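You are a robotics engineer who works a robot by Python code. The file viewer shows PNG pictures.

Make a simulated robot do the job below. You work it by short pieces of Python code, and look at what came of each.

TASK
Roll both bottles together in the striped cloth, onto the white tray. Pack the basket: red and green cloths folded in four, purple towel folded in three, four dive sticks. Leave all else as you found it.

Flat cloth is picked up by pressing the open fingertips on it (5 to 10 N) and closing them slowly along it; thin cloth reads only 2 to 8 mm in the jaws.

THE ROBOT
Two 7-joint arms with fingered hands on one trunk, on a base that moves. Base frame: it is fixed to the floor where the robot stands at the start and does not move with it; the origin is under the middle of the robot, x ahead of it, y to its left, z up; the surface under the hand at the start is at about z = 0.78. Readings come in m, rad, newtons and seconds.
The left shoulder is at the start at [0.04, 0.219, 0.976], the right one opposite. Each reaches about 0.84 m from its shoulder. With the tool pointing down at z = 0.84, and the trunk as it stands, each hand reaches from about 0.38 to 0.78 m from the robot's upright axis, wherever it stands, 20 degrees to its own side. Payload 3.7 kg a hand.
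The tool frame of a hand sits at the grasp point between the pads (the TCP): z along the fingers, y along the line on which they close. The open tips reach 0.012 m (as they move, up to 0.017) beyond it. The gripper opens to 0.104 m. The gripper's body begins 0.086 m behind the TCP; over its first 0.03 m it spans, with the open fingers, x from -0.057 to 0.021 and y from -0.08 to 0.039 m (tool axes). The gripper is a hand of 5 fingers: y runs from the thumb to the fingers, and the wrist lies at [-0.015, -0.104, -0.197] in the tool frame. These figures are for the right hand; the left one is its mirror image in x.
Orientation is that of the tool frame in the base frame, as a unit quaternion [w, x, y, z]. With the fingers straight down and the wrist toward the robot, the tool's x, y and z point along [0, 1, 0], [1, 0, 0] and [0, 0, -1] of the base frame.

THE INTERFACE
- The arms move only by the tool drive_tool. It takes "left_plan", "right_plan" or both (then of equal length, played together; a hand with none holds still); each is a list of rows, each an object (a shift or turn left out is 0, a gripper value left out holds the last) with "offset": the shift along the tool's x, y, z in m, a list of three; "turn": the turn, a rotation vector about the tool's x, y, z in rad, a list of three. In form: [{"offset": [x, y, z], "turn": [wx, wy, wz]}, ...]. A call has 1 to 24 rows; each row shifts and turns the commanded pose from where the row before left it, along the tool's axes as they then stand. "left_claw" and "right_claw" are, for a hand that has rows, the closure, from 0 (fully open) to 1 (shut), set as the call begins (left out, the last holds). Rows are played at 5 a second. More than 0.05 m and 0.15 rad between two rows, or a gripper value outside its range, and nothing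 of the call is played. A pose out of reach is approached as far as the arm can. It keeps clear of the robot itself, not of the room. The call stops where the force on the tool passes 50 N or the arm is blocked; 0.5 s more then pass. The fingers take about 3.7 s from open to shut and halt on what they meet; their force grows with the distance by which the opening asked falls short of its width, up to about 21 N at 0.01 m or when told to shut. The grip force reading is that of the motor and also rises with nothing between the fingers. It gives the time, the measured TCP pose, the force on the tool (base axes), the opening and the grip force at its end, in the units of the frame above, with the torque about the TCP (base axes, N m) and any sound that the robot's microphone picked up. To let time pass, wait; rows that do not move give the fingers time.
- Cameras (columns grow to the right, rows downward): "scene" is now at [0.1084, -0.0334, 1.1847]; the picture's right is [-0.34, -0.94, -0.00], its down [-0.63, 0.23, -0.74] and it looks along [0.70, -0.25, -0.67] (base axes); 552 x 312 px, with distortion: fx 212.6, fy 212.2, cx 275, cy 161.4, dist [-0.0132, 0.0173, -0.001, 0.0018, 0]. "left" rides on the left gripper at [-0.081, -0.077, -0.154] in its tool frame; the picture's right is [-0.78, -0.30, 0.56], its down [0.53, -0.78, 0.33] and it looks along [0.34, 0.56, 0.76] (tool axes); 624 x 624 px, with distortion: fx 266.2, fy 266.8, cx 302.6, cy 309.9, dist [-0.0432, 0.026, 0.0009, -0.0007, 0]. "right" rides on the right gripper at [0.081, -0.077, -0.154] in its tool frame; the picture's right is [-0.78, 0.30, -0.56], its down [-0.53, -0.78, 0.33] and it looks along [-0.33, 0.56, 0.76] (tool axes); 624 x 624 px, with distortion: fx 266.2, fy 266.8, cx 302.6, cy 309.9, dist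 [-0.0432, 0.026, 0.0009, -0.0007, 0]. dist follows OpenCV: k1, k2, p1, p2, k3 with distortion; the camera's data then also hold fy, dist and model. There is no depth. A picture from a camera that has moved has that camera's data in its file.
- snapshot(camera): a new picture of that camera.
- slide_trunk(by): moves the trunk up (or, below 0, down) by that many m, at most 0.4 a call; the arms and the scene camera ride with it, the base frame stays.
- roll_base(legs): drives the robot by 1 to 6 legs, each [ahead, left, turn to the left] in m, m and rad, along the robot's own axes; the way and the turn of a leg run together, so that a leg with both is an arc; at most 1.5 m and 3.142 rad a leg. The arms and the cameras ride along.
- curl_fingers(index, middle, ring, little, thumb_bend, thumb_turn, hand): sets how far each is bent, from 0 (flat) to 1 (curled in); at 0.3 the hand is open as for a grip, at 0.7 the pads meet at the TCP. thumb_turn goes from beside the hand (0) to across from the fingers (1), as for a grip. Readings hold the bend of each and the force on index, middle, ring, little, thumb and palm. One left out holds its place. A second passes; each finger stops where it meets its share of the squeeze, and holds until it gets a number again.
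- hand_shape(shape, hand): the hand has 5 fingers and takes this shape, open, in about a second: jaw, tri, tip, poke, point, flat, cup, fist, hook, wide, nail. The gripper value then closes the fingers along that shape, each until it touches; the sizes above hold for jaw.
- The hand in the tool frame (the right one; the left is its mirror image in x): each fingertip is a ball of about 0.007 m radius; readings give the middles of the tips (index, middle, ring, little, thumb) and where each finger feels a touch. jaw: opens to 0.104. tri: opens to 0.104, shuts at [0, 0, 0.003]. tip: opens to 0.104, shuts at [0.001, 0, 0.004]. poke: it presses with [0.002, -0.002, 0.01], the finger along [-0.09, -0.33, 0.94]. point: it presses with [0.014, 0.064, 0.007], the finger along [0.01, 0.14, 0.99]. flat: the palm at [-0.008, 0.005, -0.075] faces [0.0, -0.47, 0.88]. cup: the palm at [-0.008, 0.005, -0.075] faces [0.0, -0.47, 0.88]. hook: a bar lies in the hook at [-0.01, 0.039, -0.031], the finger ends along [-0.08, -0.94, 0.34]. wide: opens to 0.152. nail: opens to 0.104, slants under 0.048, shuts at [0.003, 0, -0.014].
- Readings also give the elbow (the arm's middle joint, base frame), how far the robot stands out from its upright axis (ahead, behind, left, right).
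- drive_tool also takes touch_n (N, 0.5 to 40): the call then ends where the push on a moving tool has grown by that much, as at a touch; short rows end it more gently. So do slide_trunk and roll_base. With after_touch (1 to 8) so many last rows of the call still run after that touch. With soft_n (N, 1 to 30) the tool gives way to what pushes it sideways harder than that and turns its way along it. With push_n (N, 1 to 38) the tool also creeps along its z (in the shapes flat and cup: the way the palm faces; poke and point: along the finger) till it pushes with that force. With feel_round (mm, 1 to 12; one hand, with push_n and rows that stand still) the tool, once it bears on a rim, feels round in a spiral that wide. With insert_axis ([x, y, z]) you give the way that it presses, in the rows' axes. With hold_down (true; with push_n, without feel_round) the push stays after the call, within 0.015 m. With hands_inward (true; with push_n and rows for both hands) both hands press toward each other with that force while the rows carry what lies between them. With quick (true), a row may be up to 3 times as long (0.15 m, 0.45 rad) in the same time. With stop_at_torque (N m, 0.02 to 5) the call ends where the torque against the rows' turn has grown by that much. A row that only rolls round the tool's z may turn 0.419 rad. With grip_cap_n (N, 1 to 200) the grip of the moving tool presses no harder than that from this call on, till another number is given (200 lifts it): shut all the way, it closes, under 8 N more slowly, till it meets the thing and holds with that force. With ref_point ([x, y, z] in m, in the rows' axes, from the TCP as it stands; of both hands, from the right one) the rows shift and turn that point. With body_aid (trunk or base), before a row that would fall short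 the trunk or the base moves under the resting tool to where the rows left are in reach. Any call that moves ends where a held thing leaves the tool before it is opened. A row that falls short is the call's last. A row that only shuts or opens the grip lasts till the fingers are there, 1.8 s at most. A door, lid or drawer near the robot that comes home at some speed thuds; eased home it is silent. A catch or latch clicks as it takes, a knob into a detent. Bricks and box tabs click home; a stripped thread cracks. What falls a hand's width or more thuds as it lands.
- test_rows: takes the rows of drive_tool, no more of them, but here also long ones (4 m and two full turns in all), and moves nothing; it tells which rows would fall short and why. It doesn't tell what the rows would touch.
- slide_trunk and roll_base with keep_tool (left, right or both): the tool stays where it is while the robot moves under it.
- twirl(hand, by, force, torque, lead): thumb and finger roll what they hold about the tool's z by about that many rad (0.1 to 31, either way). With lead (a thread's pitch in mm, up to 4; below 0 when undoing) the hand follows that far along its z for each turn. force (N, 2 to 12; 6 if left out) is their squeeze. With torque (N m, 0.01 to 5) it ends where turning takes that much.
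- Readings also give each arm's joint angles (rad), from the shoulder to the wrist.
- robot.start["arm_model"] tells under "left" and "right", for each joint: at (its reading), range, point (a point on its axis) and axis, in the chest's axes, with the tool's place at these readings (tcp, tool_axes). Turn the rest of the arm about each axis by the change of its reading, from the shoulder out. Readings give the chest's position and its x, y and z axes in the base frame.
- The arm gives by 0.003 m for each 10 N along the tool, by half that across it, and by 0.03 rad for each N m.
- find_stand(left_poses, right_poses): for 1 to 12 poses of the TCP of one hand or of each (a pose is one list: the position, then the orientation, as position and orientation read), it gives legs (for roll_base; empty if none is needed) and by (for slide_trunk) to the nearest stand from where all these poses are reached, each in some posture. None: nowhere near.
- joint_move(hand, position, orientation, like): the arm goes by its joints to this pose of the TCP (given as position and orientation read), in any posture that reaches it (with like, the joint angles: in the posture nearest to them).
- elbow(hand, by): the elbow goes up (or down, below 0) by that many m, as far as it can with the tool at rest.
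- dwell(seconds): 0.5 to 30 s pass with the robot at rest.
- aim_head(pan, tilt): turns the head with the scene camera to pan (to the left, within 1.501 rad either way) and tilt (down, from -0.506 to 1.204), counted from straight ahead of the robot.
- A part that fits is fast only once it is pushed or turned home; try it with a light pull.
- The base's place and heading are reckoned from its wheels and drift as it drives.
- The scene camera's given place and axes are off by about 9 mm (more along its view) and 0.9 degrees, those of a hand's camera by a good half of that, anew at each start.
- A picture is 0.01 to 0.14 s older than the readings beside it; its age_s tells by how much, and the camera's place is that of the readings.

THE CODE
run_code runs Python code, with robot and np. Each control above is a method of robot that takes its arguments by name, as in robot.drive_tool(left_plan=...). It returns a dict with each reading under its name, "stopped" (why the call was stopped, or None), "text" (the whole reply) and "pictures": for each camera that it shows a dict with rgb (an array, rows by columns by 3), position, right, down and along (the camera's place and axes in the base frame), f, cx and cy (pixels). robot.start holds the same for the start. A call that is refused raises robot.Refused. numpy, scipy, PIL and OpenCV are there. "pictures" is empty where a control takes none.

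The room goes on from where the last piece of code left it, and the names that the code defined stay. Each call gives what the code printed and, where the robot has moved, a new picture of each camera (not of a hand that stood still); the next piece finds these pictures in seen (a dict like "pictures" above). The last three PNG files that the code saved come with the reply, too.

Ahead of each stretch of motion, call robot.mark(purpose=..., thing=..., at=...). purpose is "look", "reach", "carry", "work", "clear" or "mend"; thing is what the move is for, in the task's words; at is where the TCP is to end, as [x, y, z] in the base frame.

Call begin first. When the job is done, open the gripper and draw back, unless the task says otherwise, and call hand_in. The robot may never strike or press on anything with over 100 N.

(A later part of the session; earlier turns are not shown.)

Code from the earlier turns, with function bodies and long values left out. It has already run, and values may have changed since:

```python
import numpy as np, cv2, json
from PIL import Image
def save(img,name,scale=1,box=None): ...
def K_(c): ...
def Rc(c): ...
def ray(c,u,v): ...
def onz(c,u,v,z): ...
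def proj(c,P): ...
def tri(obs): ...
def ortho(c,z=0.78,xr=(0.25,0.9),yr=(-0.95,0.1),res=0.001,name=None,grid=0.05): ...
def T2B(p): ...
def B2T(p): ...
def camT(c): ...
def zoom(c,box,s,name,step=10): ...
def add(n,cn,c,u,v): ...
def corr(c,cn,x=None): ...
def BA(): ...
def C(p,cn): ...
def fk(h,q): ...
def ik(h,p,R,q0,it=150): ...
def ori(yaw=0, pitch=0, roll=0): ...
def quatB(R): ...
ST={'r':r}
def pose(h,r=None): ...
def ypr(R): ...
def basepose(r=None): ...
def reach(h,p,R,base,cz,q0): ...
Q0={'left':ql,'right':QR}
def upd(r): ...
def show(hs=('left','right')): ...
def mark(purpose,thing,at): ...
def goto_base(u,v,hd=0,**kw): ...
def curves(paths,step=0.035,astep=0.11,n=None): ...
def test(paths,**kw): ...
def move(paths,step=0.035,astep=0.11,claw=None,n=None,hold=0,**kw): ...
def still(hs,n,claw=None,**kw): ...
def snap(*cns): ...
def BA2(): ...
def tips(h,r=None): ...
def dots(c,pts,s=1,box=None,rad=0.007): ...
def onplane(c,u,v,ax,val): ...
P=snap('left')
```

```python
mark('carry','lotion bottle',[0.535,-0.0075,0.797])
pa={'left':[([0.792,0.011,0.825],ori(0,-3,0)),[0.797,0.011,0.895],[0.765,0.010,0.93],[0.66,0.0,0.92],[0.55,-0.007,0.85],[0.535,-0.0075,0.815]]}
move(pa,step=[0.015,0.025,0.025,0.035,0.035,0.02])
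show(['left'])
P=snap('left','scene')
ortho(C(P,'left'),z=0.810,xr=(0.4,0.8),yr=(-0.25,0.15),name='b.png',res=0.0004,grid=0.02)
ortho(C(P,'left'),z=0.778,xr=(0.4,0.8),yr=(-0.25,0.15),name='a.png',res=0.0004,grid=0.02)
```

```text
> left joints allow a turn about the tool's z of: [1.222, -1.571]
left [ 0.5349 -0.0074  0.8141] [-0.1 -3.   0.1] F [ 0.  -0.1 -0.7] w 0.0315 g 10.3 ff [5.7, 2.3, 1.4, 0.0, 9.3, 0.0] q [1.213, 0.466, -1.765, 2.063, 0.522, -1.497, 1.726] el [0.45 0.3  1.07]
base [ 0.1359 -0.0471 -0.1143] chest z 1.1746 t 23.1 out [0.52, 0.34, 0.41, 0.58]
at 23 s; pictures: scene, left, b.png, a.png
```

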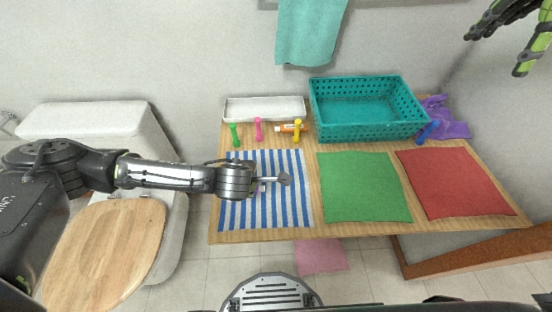

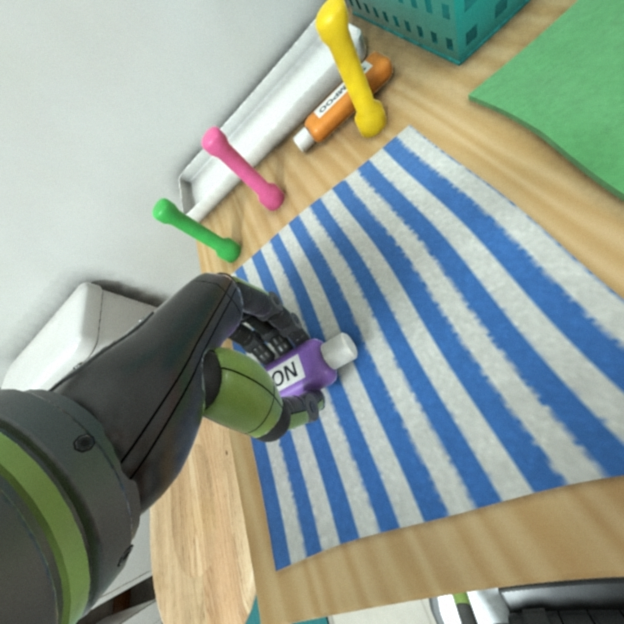

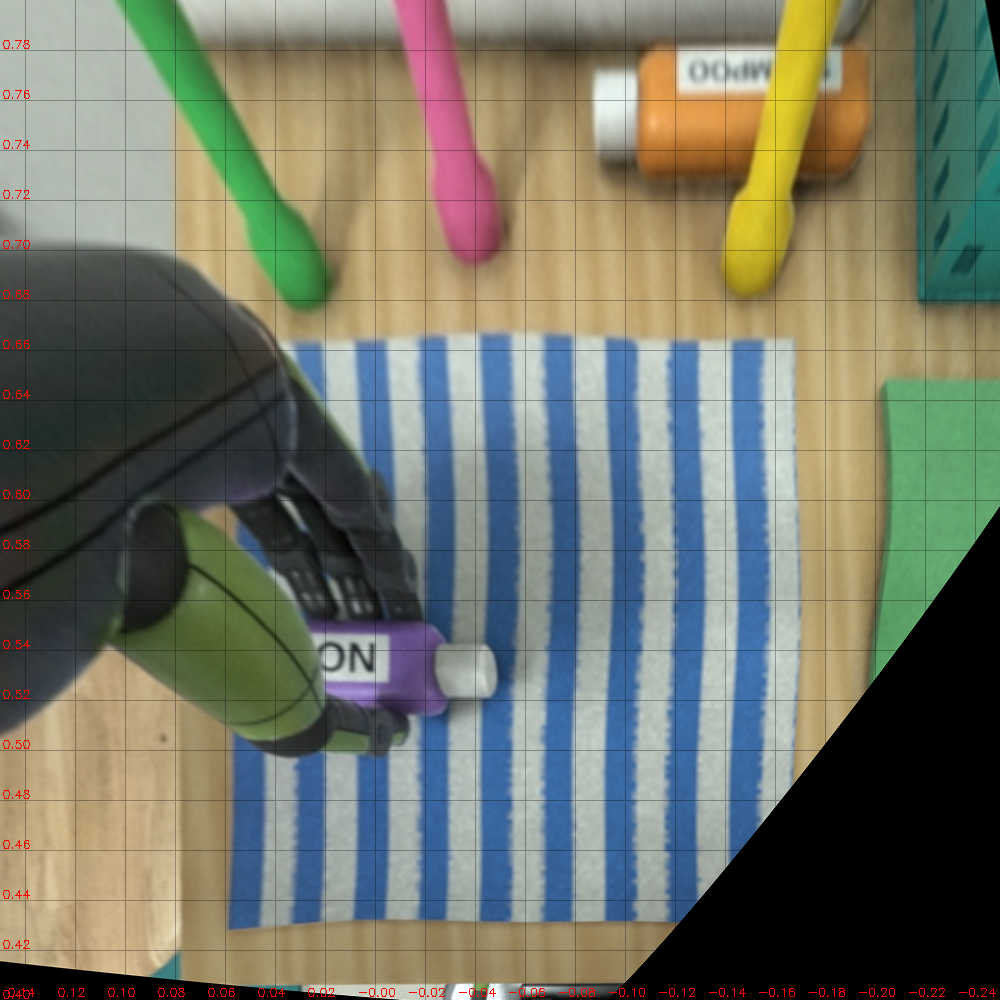

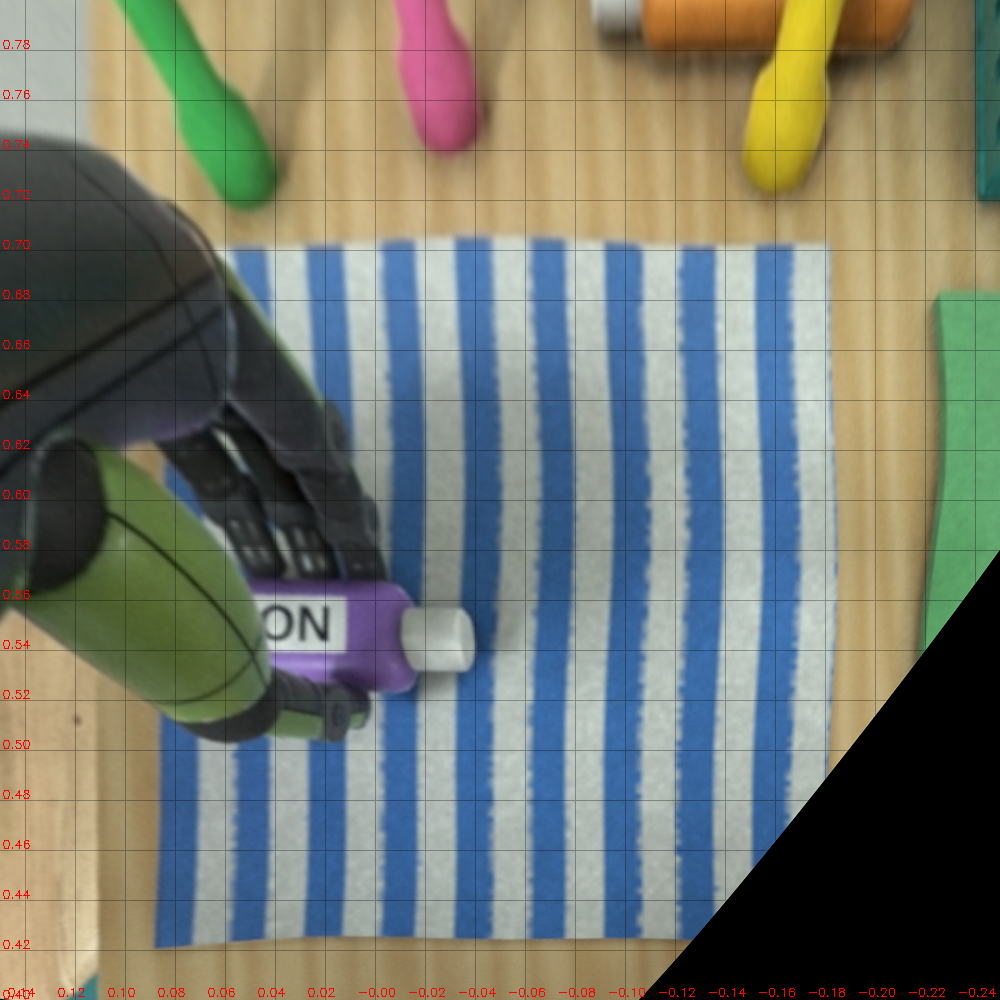

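```python
move({'left':[[0.535,-0.009,0.795]]},step=0.005,touch_n=2.5)
show(['left'])
mark('clear','lotion bottle',[0.46,0.10,0.87])
still(['left'],1,claw=0.48)
move({'left':[[0.533,-0.005,0.835],([0.46,0.10,0.87],ori(-10,0,-5))]},step=0.025,claw=0.62)
show(['left'])
P=snap('left','scene')
ortho(C(P,'left'),z=0.797,xr=(0.4,0.8),yr=(-0.25,0.15),name='b.png',res=0.0004,grid=0.02)
# preview of the right arm's change of posture
b=basepose(); cz=ST['r']['chest position'][2]
tgt=([0.68,-0.17,0.97],ori(5,-5,0))
qg,e,el,wr=reach('right',*tgt,b,cz,Q0['right']); print(qg,e,el)
qn=np.array(ST['r']['right_joint angles'])
for s in np.linspace(0,1,9):
    p,R,pts,_=fk('right',qn+(qg-qn)*s); o=np.array([b[0],b[1],cz]); print((p+o).round(2),(pts[3]+o).round(2),(pts[5]+o).round(2),ypr(R).round(0))
test({'right':[tgt]})
```

```text
STOPPED: stopped in row 5 (left hand): the force on the tool changed by as much as was asked; the commanded pose now lies on the row's line, as far along as the tool got
  > left joints allow a turn about the tool's z of: [1.222, -1.571] | stopped in row 5 (left hand): the force on the tool changed by as much as was asked; the commanded pose now lies on the row's line, as far along as the tool got
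left [ 0.5354 -0.0087  0.7966] [-0.1 -2.9  0.2] F [0.4 0.1 0.8] w 0.0315 g 10.4 ff [5.8, 2.4, 1.2, 0.4, 9.4, 0.1] q [1.178, 0.457, -1.78, 2.025, 0.482, -1.471, 1.728] el [0.44 0.29 1.06]
base [ 0.1359 -0.0471 -0.1143] chest z 1.1746 t 25.0 out [0.52, 0.34, 0.4, 0.58]
  > left joints allow a turn about the tool's z of: [1.222, -1.571]
  > left hand out of reach, approached as far as the arm can: row 8 (row 8: joint 4 at its end (1 is at the shoulder); short by 0.018 m and 0.017 rad) | left joints allow a turn about the tool's z of: [0.873, -1.396]
left [0.4704 0.085  0.8692] [-9.4 -0.4 -4.5] F [ 0.2 -0.6  0.5] w 0.0392 g 0.0 ff [0.1, 0.0, 0.0, 0.0, 0.0, 0.0] q [1.244, 0.97, -1.768, 2.512, 0.438, -1.325, 1.569] el [0.36 0.42 1.11]
base [ 0.1359 -0.0471 -0.1143] chest z 1.1749 t 28.2 out [0.52, 0.34, 0.54, 0.58]
[ 1.5113  0.6481 -1.4929  1.7314  1.0566 -1.3189  1.0411] 7.200023966829204e-05 [ 0.4388 -0.4409  1.1622]
[ 0.57 -0.44  1.18] [ 0.2  -0.55  1.32] [ 0.47 -0.45  1.38] [ 0.  0. -0.]
[ 0.56 -0.49  1.14] [ 0.18 -0.57  1.27] [ 0.46 -0.51  1.34] [-9. -1.  7.]
[ 0.57 -0.5   1.09] [ 0.18 -0.58  1.21] [ 0.46 -0.54  1.28] [-14.  -4.  14.]
[ 0.58 -0.47  1.03] [ 0.21 -0.58  1.16] [ 0.49 -0.53  1.23] [-15.  -8.  19.]
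[ 0.61 -0.42  0.99] [ 0.24 -0.57  1.13] [ 0.52 -0.49  1.19] [-13. -12.  22.]
[ 0.63 -0.36  0.97] [ 0.3  -0.55  1.11] [ 0.56 -0.43  1.16] [ -9. -13.  21.]
[ 0.65 -0.29  0.96] [ 0.35 -0.52  1.11] [ 0.59 -0.36  1.16] [ -4. -13.  18.]
[ 0.67 -0.22  0.96] [ 0.4  -0.48  1.13] [ 0.6  -0.27  1.17] [  1. -10.  10.]
[ 0.68 -0.17  0.97] [ 0.44 -0.44  1.16] [ 0.6  -0.19  1.18] [ 5. -5.  0.]
12 rows: right hand would fall short: row 12 (row 12: joint 1, 2 at its end (1 is at the shoulder); short by 0.007 m and 0.0 rad; another posture of the arm reaches the last pose; with body_aid the robot looks for a place from which the rows are in reach)
right fingertips at the last pose, as now bent (base frame): [[0.694, -0.291, 0.963], [0.693, -0.308, 0.962], [0.692, -0.325, 0.966], [0.69, -0.34, 0.985], [0.577, -0.285, 0.974]]
at 28 s; pictures: scene, left, b.png
```

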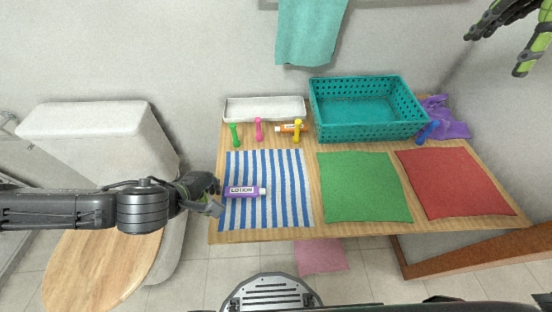

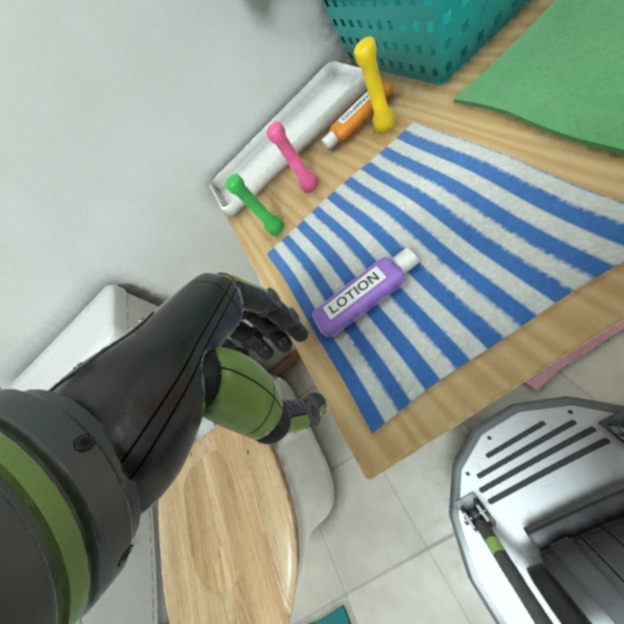

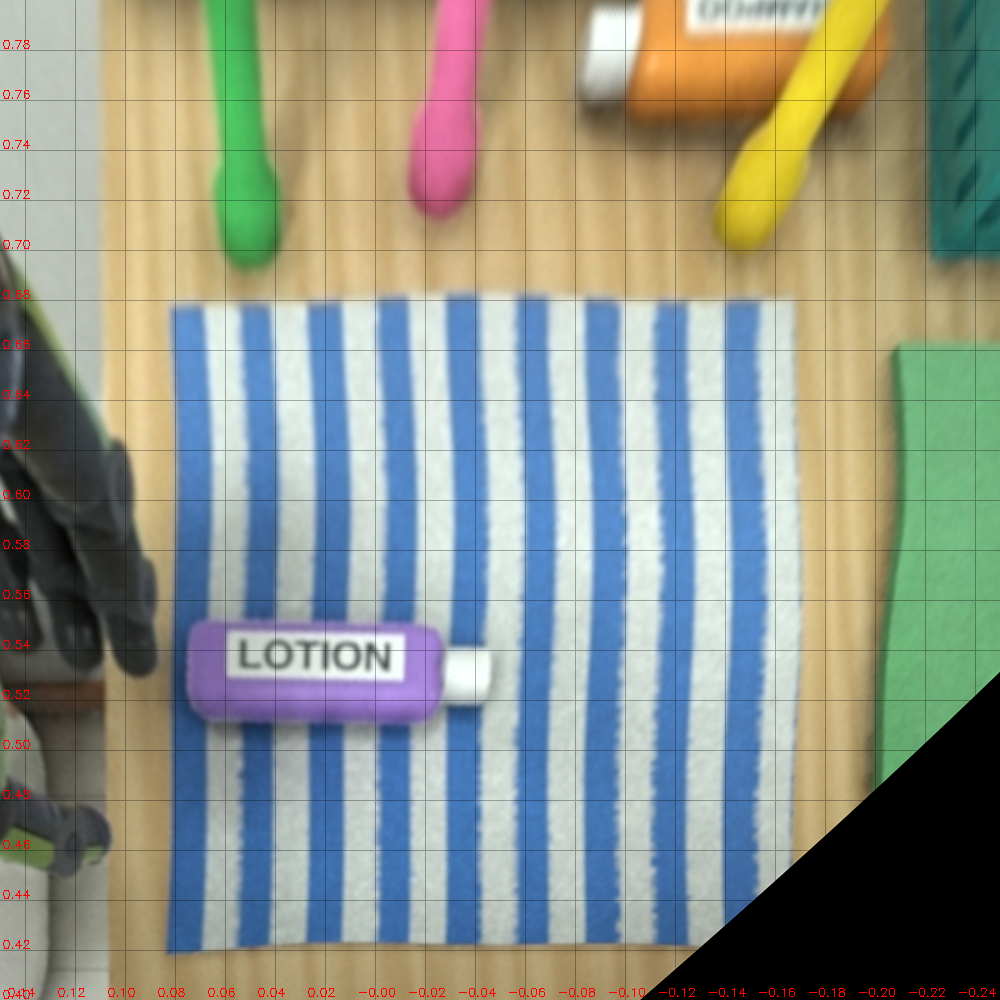

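```python
mark('reach','shampoo bottle',[0.784,-0.121,0.795])
tgt=([0.73,-0.135,0.965],ori(3,-5,0))
qg,e,el,wr=reach('right',*tgt,basepose(),ST['r']['chest position'][2],Q0['right'])
upd(robot.joint_move(hand='right',position=[float(x) for x in T2B(tgt[0])],orientation=[float(x) for x in quatB(tgt[1])],like=[float(x) for x in qg]))
move({'right':[([0.780,-0.121,0.915],ori(0,-5,-3)),[0.790,-0.120,0.85]]},step=0.015,claw=0.57)
show(['right'])
P=snap('right','scene')
ortho(C(P,'right'),z=0.797,xr=(0.68,0.98),yr=(-0.28,0.15),name='b.png',res=0.0004,grid=0.02)
Image.fromarray(dots(C(P,'scene'),tips('right'),5,(210,30,370,170))).save('a.png')
```

```text
> right joints allow a turn about the tool's z of: [0.873, -1.047]
right [ 0.7903 -0.1206  0.85  ] [-0.  -5.1 -2.9] F [-0.1 -0.2  0. ] w 0.0447 g 0.2 ff [0.0, 0.1, 0.1, 0.0, 0.0, 0.1] q [1.321, 0.223, -1.508, 0.993, 0.895, -1.1, 0.904] el [ 0.48 -0.32  1.1 ]
base [ 0.1359 -0.0471 -0.1143] chest z 1.1751 t 34.8 out [0.72, 0.34, 0.54, 0.34]
at 35 s; pictures: scene, right, b.png, a.png
```

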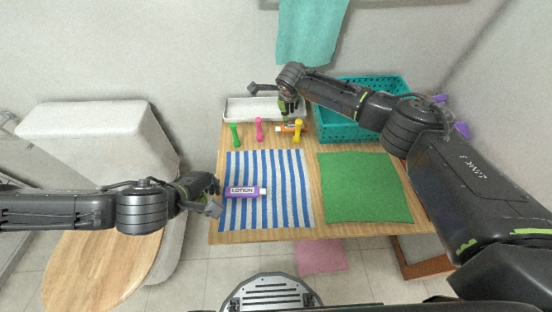

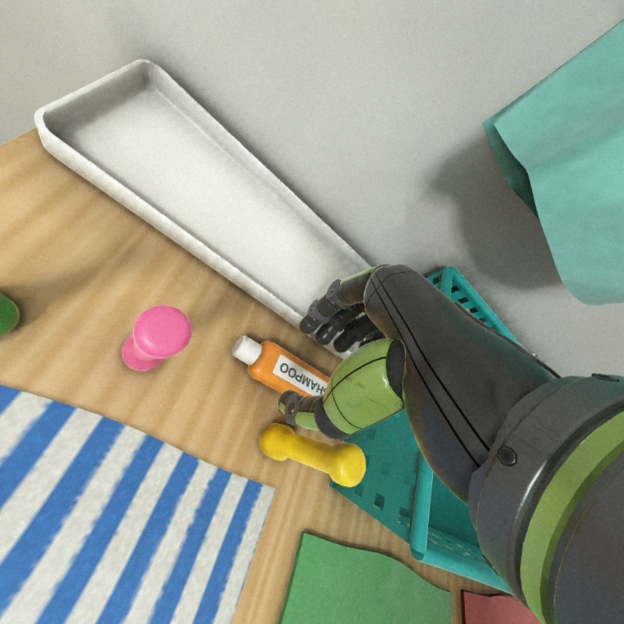

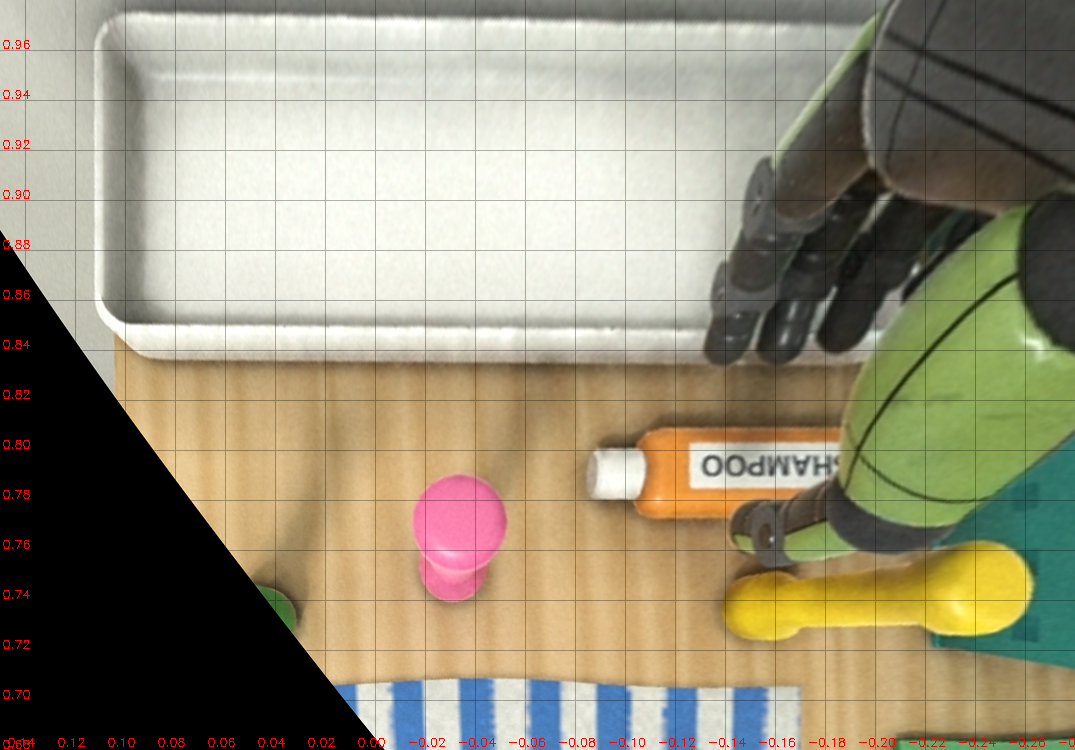

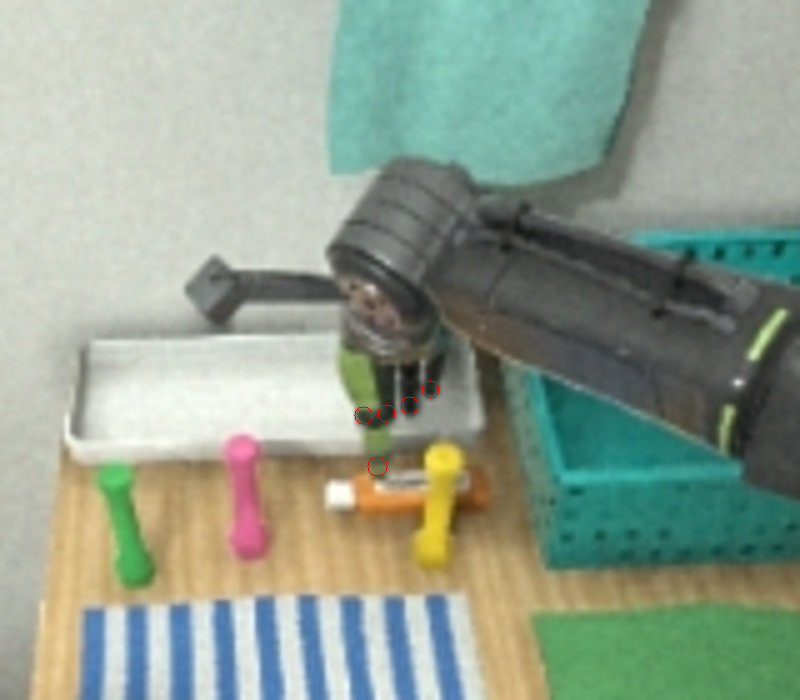

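```python
def touches(): print([l for l in ST['r']['text'].split('\n') if '_touch' in l])
move({'right':[[0.790,-0.122,0.815],[0.788,-0.122,0.805],[0.7835,-0.122,0.7955]]},step=0.005,touch_n=4)
show(['right']); touches()
if pose('right')[0][2]<0.7985:
    still(['right'],1,claw=1,grip_cap_n=10); show(['right']); touches()
```

```text
> right joints allow a turn about the tool's z of: [0.698, -0.873]
right [ 0.7832 -0.1222  0.7953] [-0.  -5.1 -2.9] F [-0.7 -0.3  0. ] w 0.0447 g 0.0 ff [0.0, 0.1, 0.0, 0.0, 0.0, 0.0] q [1.246, 0.201, -1.562, 0.932, 0.855, -0.997, 0.939] el [ 0.47 -0.31  1.08]
base [ 0.1359 -0.0471 -0.1143] chest z 1.175 t 37.9 out [0.72, 0.34, 0.54, 0.33]
[]
  > right joints allow a turn about the tool's z of: [0.698, -0.873]
right [ 0.7836 -0.1218  0.7955] [-0.  -5.1 -2.8] F [-0.4  0.2  0.2] w 0.0312 g 10.0 ff [4.8, 3.0, 1.6, 0.0, 9.4, 0.0] q [1.246, 0.201, -1.56, 0.93, 0.857, -0.995, 0.939] el [ 0.47 -0.31  1.08]
base [ 0.1359 -0.0471 -0.1143] chest z 1.175 t 39.4 out [0.71, 0.34, 0.54, 0.33]
['right_touch: [[0.0061, 0.0158, 0.0039], [-0.0114, 0.0171, 0.004], [-0.0283, 0.0169, 0.0005], -, [0.0008, -0.0207, 0.0015]]']
at 39 s; pictures: scene, right
```

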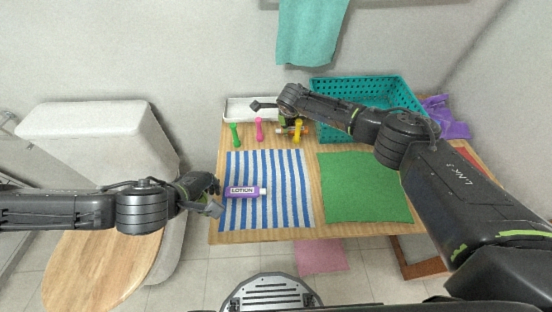

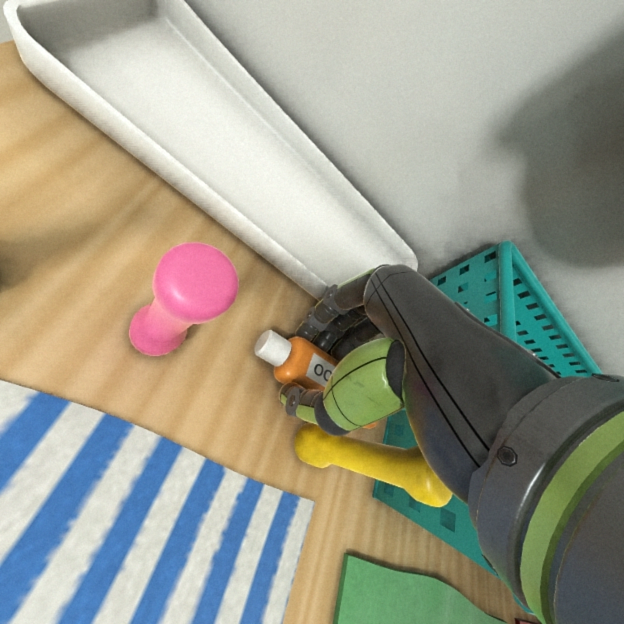

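```python
mark('carry','shampoo bottle',[0.535,-0.087,0.797])
pa={'right':[[0.790,-0.120,0.825],[0.795,-0.116,0.895],[0.765,-0.112,0.93],[0.66,-0.10,0.92],[0.55,-0.092,0.85],[0.535,-0.091,0.815]]}
move(pa,step=[0.015,0.025,0.025,0.035,0.035,0.02])
show(['right'])
P=snap('right','left')
ortho(C(P,'right'),z=0.811,xr=(0.42,0.64),yr=(-0.22,0.12),name='b.png',res=0.0004,grid=0.02)
ortho(C(P,'right'),z=0.793,xr=(0.42,0.64),yr=(-0.22,0.12),name='a.png',res=0.0004,grid=0.02)
ortho(C(P,'left'),z=0.811,xr=(0.42,0.64),yr=(-0.22,0.12),name='c.png',res=0.0004,grid=0.02)
```

```text
> right joints allow a turn about the tool's z of: [1.571, -1.222]
right [ 0.5346 -0.0911  0.8146] [-0.  -5.2 -3.1] F [-0.  -0.5 -0.6] w 0.0312 g 10.0 ff [5.1, 3.2, 0.8, 0.1, 9.1, 0.0] q [1.192, 0.452, -1.716, 2.039, 0.571, -1.555, 1.658] el [ 0.45 -0.39  1.06]
base [ 0.1359 -0.0471 -0.1143] chest z 1.1743 t 43.3 out [0.46, 0.34, 0.54, 0.4]
at 43 s; pictures: scene, right, b.png, a.png, c.png
```

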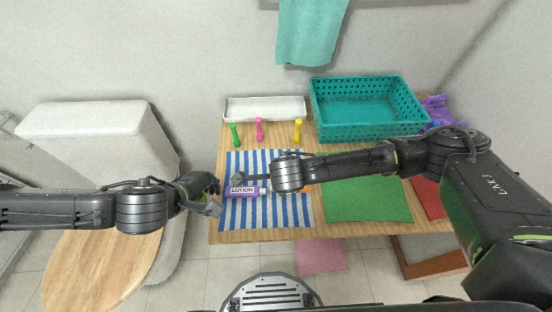

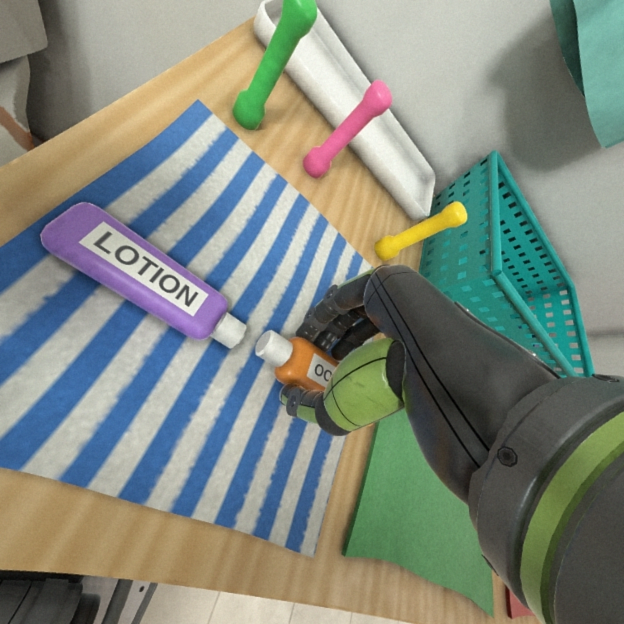

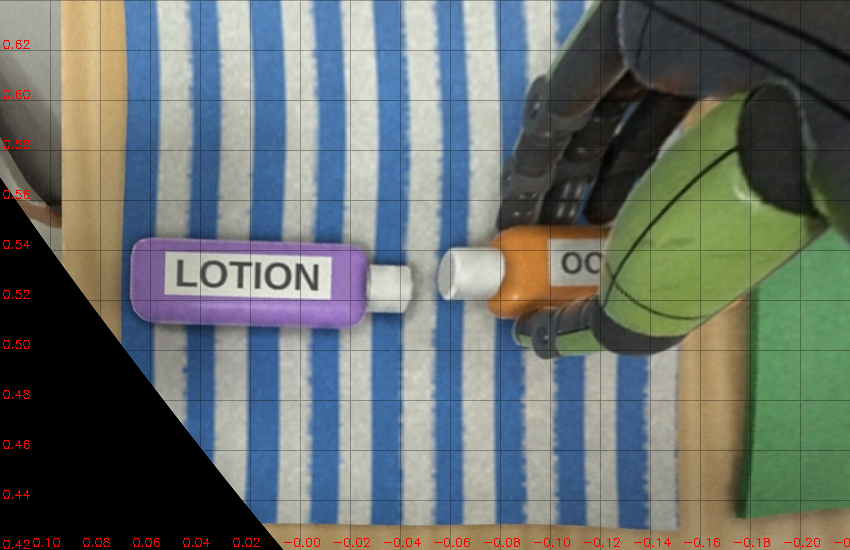

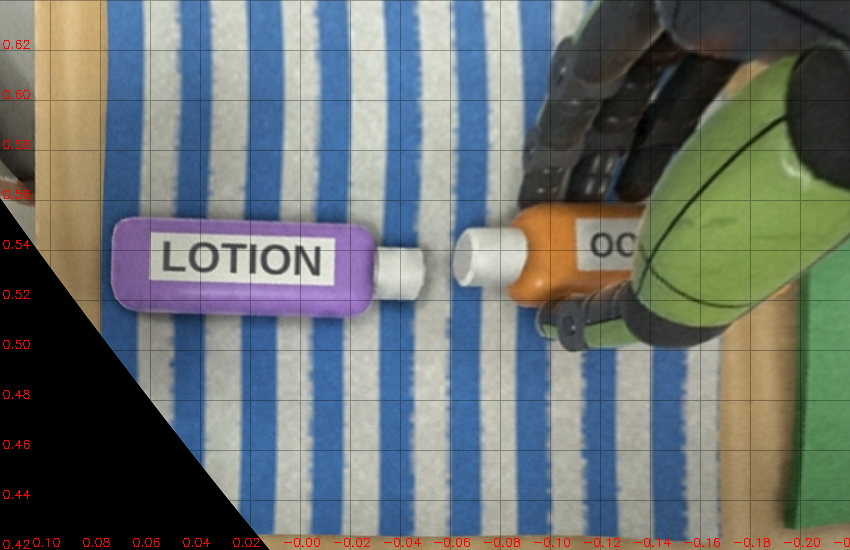

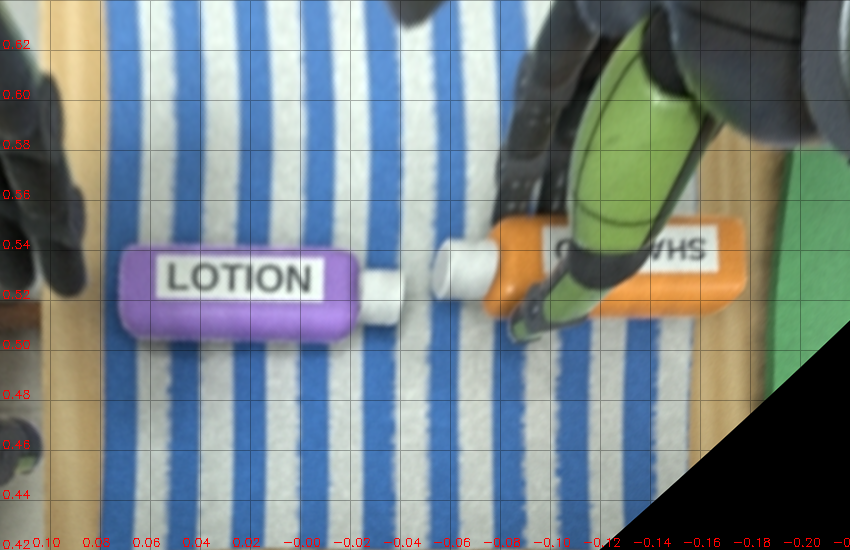

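```python
move({'right':[[0.5355,-0.0855,0.802],[0.5355,-0.0845,0.795]]},step=0.005,touch_n=2.5)
show(['right'])
mark('clear','shampoo bottle',[0.52,-0.10,0.83])
still(['right'],1,claw=0.5)
move({'right':[[0.533,-0.088,0.828]]},step=0.015)
pa={'left':[([0.47,0.06,0.83],ori(-15,0,0)),([0.451,0.035,0.80],ori(-20,0,0)),[0.451,0.035,0.787]],'right':[([0.48,-0.125,0.83],ori(15,0,0)),([0.451,-0.131,0.80],ori(20,0,0)),[0.451,-0.131,0.787]]}
test(pa)
```

```text
STOPPED: stopped in row 6 (right hand): the force on the tool changed by as much as was asked; the commanded pose now lies on the row's line, as far along as the tool got
  > right joints allow a turn about the tool's z of: [1.571, -1.222] | stopped in row 6 (right hand): the force on the tool changed by as much as was asked; the commanded pose now lies on the row's line, as far along as the tool got
right [ 0.5357 -0.0851  0.7975] [-0.1 -5.2 -3.2] F [-0.4 -0.5  0.7] w 0.0315 g 9.9 ff [5.1, 3.4, 0.9, 0.0, 9.7, 0.0] q [1.159, 0.428, -1.73, 1.991, 0.536, -1.532, 1.66] el [ 0.45 -0.38  1.05]
base [ 0.1359 -0.0471 -0.1143] chest z 1.1743 t 45.3 out [0.47, 0.34, 0.54, 0.39]
  > right joints allow a turn about the tool's z of: [1.571, -1.222]
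  > right joints allow a turn about the tool's z of: [1.571, -4.189]
6 rows: every row is in reach
left fingertips at the last pose, as now bent (base frame): [[0.469, -0.069, 0.782], [0.478, -0.055, 0.782], [0.487, -0.04, 0.786], [0.496, -0.028, 0.798], [0.425, -0.036, 0.783]]
right fingertips at the last pose, as now bent (base frame): [[0.451, -0.2, 0.782], [0.454, -0.217, 0.782], [0.457, -0.233, 0.786], [0.461, -0.248, 0.798], [0.385, -0.217, 0.783]]
at 47 s; pictures: scene, right
```

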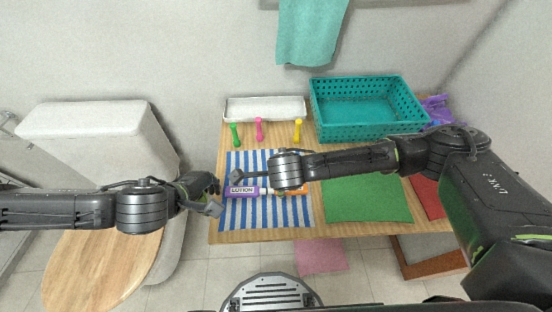

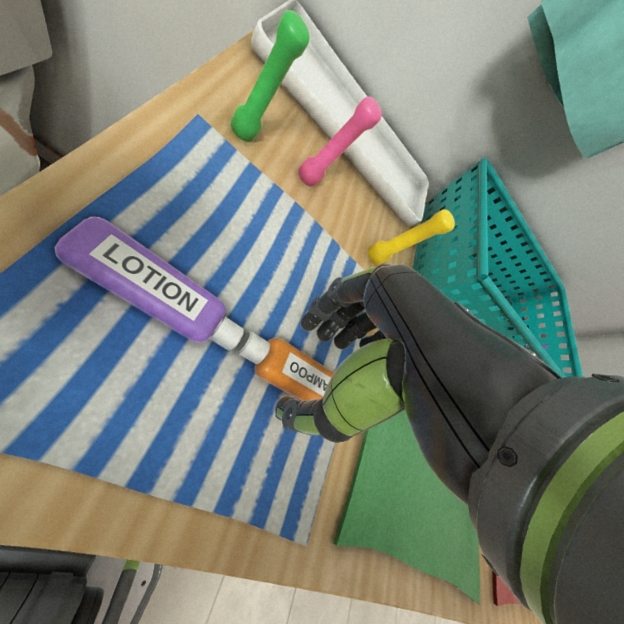

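```python
mark('reach','striped cloth, near edge',[0.451,-0.131,0.787])
pa={'left':[([0.465,0.055,0.83],ori(-15,0,0)),([0.451,0.035,0.798],ori(-20,0,0))],'right':[([0.47,-0.125,0.826],ori(15,0,0)),([0.451,-0.131,0.798],ori(20,0,0))]}
move(pa,step=0.015,astep=0.07,claw=0.67)
show()
print(tips('left'),tips('right'))
P=snap()
def ovl(c,z,xr,yr,res,pts=(),grid=0.02):
    im=ortho(c,z=z,xr=xr,yr=yr,res=res,grid=grid)
    for p in pts: cv2.circle(im,(int((yr[1]-p[1])/res),int((xr[1]-p[0])/res)),int(0.007/res),(255,0,0),1)
    return im
tp=np.vstack([tips('left'),tips('right')])
Image.fromarray(np.vstack([ovl(C(P,h),0.778,(0.39,0.58),(-0.22,0.12),0.0003,tp) for h in ('left','right')])).save('a.png')
```

```text
> left joints allow a turn about the tool's z of: [1.222, -1.396] | right joints allow a turn about the tool's z of: [1.396, -1.047]
left [0.4509 0.0339 0.7979] [-20.2   0.    0.3] F [0.4 0.1 0.4] w 0.0348 g 0.0 ff [0.0, 0.2, 0.0, 0.1, 0.0, 0.0] q [1.1, 0.723, -1.901, 2.361, 0.199, -1.346, 1.536] el [0.4  0.37 1.06]
right [ 0.4512 -0.1319  0.7976] [19.9  0.   0.2] F [ 0.3 -0.5  0.3] w 0.0354 g 0.1 ff [0.0, 0.0, 0.0, 0.0, 0.0, 0.0] q [1.103, 0.742, -1.908, 2.367, 0.194, -1.332, 1.545] el [ 0.39 -0.47  1.06]
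base [ 0.1359 -0.0471 -0.1143] chest z 1.1753 t 50.2 out [0.38, 0.34, 0.48, 0.49]
[[0.4709 0.0209 0.7932]
 [0.477  0.0355 0.7943]
 [0.4833 0.0509 0.7975]
 [0.4917 0.0649 0.8108]
 [0.4275 0.0422 0.7949]] [[ 0.4716 -0.1181  0.7938]
 [ 0.478  -0.134   0.7934]
 [ 0.4843 -0.1494  0.7973]
 [ 0.4913 -0.1624  0.8095]
 [ 0.4273 -0.1402  0.7951]]
at 50 s; pictures: scene, right, left, a.png
```

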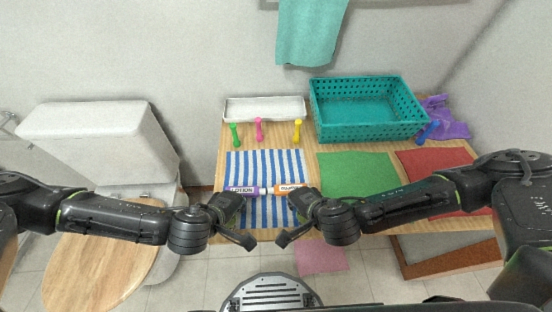

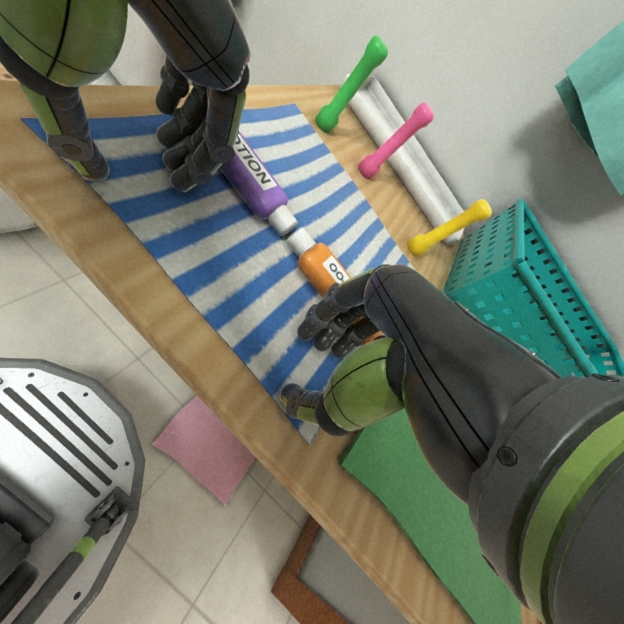

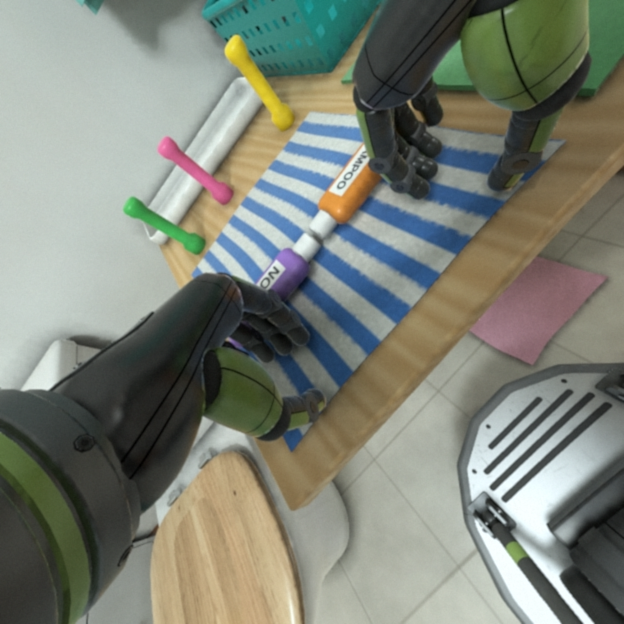

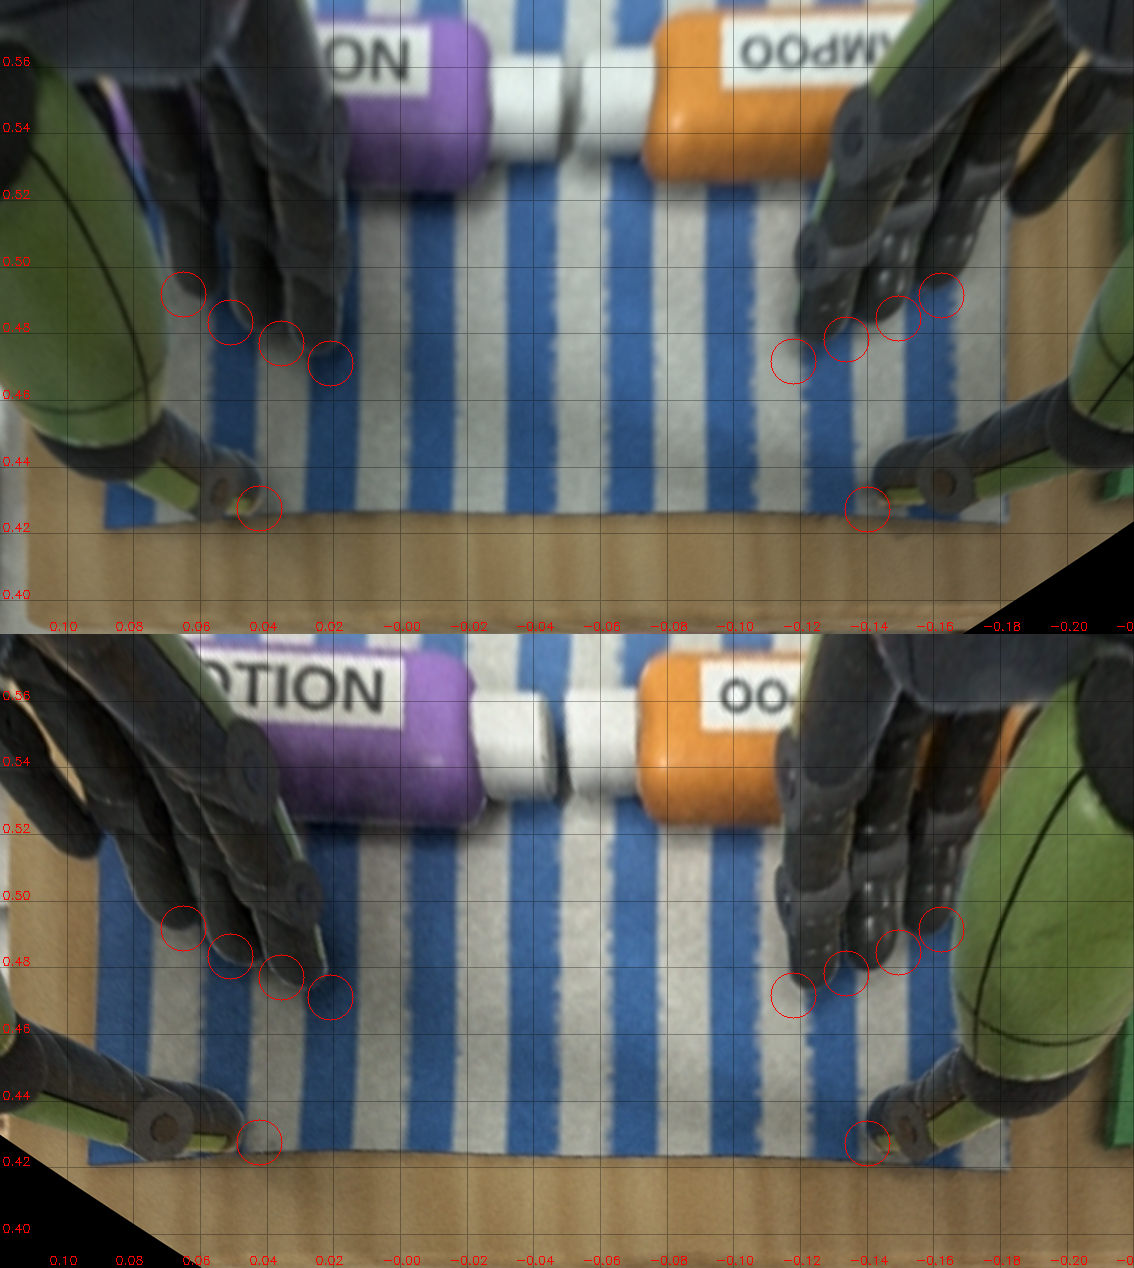

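```python
move({'left':[[0.453,0.034,0.792]],'right':[[0.452,-0.132,0.792]]},n=1,hold=5,push_n=6,grip_cap_n=200)
show(); touches()
still(['left','right'],8,claw=1,push_n=6)
show(); touches()
P=snap()
def crop2(P,boxes,s,name='a.png'):
    ims=[np.array(Image.fromarray(P[cn]['rgb'].astype(np.uint8)).crop(b).resize(((b[2]-b[0])*s,(b[3]-b[1])*s),Image.BICUBIC)) for cn,b in boxes]
    H=max(i.shape[0] for i in ims); Image.fromarray(np.hstack([np.pad(i,((0,H-i.shape[0]),(0,0),(0,0))) for i in ims])).save(name)
crop2(P,[('left',(340,80,600,280)),('right',(0,80,260,280))],3)
```

```text
> left joints allow a turn about the tool's z of: [1.222, -1.396] | right joints allow a turn about the tool's z of: [1.396, -1.047]
left [0.4534 0.0329 0.7923] [-20.2   0.1   0.2] F [-0.2  1.6  6. ] w 0.0337 g 0.1 ff [0.0, 0.0, 0.1, 0.1, 0.0, 0.0] q [1.087, 0.717, -1.899, 2.339, 0.188, -1.33, 1.532] el [0.39 0.37 1.05]
right [ 0.4517 -0.1311  0.7935] [20.   0.   0.2] F [-0.1 -0.   4.4] w 0.0288 g 0.8 ff [0.0, 0.0, 0.0, 0.0, 0.0, 0.0] q [1.091, 0.74, -1.906, 2.353, 0.185, -1.321, 1.541] el [ 0.39 -0.47  1.06]
base [ 0.1359 -0.0471 -0.1143] chest z 1.1753 t 51.9 out [0.39, 0.34, 0.48, 0.49]
[]
STOPPED: stopped in row 6 (right hand): the held thing left the tool; the commanded pose is now the measured one
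  > left joints allow a turn about the tool's z of: [1.222, -1.396] | right joints allow a turn about the tool's z of: [1.396, -1.047] | stopped in row 6 (right hand): the held thing left the tool; the commanded pose is now the measured one
left [0.4537 0.0323 0.7929] [-20.2   0.    0.3] F [-0.1 -0.2  1.4] w 0.0 g 20.8 ff [0.1, 0.0, 0.0, 0.0, 0.0, 0.0] q [1.087, 0.716, -1.895, 2.339, 0.195, -1.333, 1.531] el [0.39 0.37 1.05]
right [ 0.4539 -0.1317  0.7939] [19.9  0.2  0.3] F [-0.6  1.   2. ] w 0.0009 g 20.3 ff [0.0, 0.0, 0.1, 0.1, 0.1, 0.1] q [1.089, 0.745, -1.901, 2.351, 0.182, -1.318, 1.539] el [ 0.39 -0.47  1.06]
base [ 0.1359 -0.0471 -0.1143] chest z 1.1751 t 55.4 out [0.37, 0.34, 0.48, 0.49]
[]
at 55 s; pictures: scene, right, left, a.png
```

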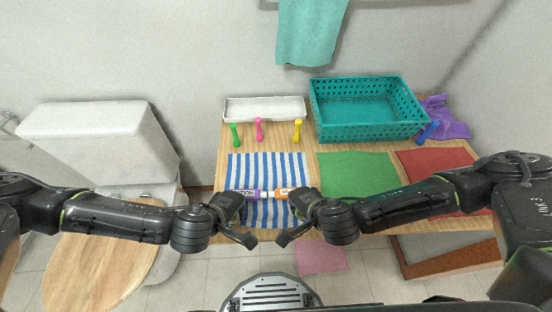

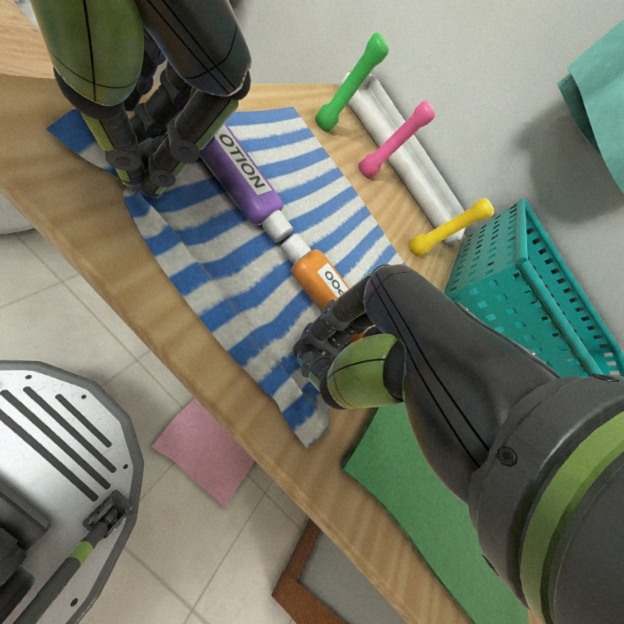

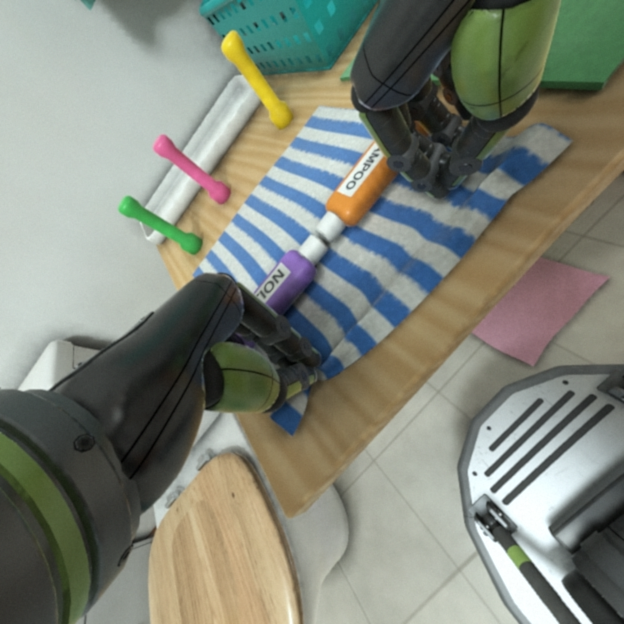

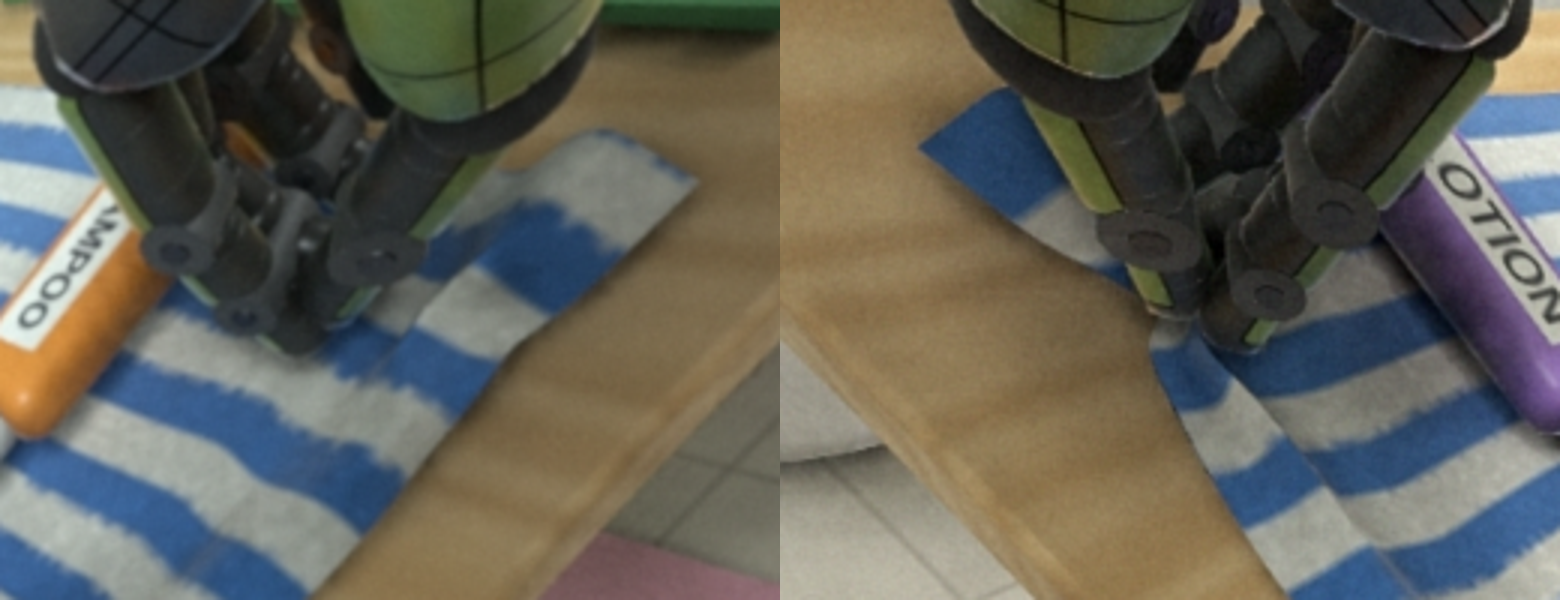

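```python
mark('work','striped cloth, near edge',[0.46,-0.131,0.815])
move({'left':[[0.458,0.033,0.815]],'right':[[0.458,-0.132,0.815]]},step=0.008)
show(); touches()
P=snap()
crop2(P,[('left',(340,80,600,280)),('right',(0,80,260,280))],3)
```

```text
> left joints allow a turn about the tool's z of: [1.047, -1.396] | right joints allow a turn about the tool's z of: [1.396, -1.047]
left [0.4581 0.0334 0.8147] [-20.1   0.    0.3] F [ 0.3 -0.  -0.3] w 0.0 g 20.9 ff [0.0, 0.1, 0.0, 0.0, 0.1, 0.1] q [1.129, 0.731, -1.857, 2.382, 0.264, -1.36, 1.506] el [0.4  0.37 1.06]
right [ 0.4572 -0.1312  0.8136] [19.9  0.2  0.1] F [-0.4  0.2 -0.2] w 0.0 g 0.1 ff [0.0, 0.0, 0.0, 0.1, 0.0, 0.0] q [1.126, 0.752, -1.866, 2.389, 0.246, -1.347, 1.518] el [ 0.39 -0.47  1.06]
base [ 0.1359 -0.0471 -0.1143] chest z 1.1752 t 57.2 out [0.38, 0.34, 0.49, 0.49]
[]
at 57 s; pictures: scene, right, left, a.png
```

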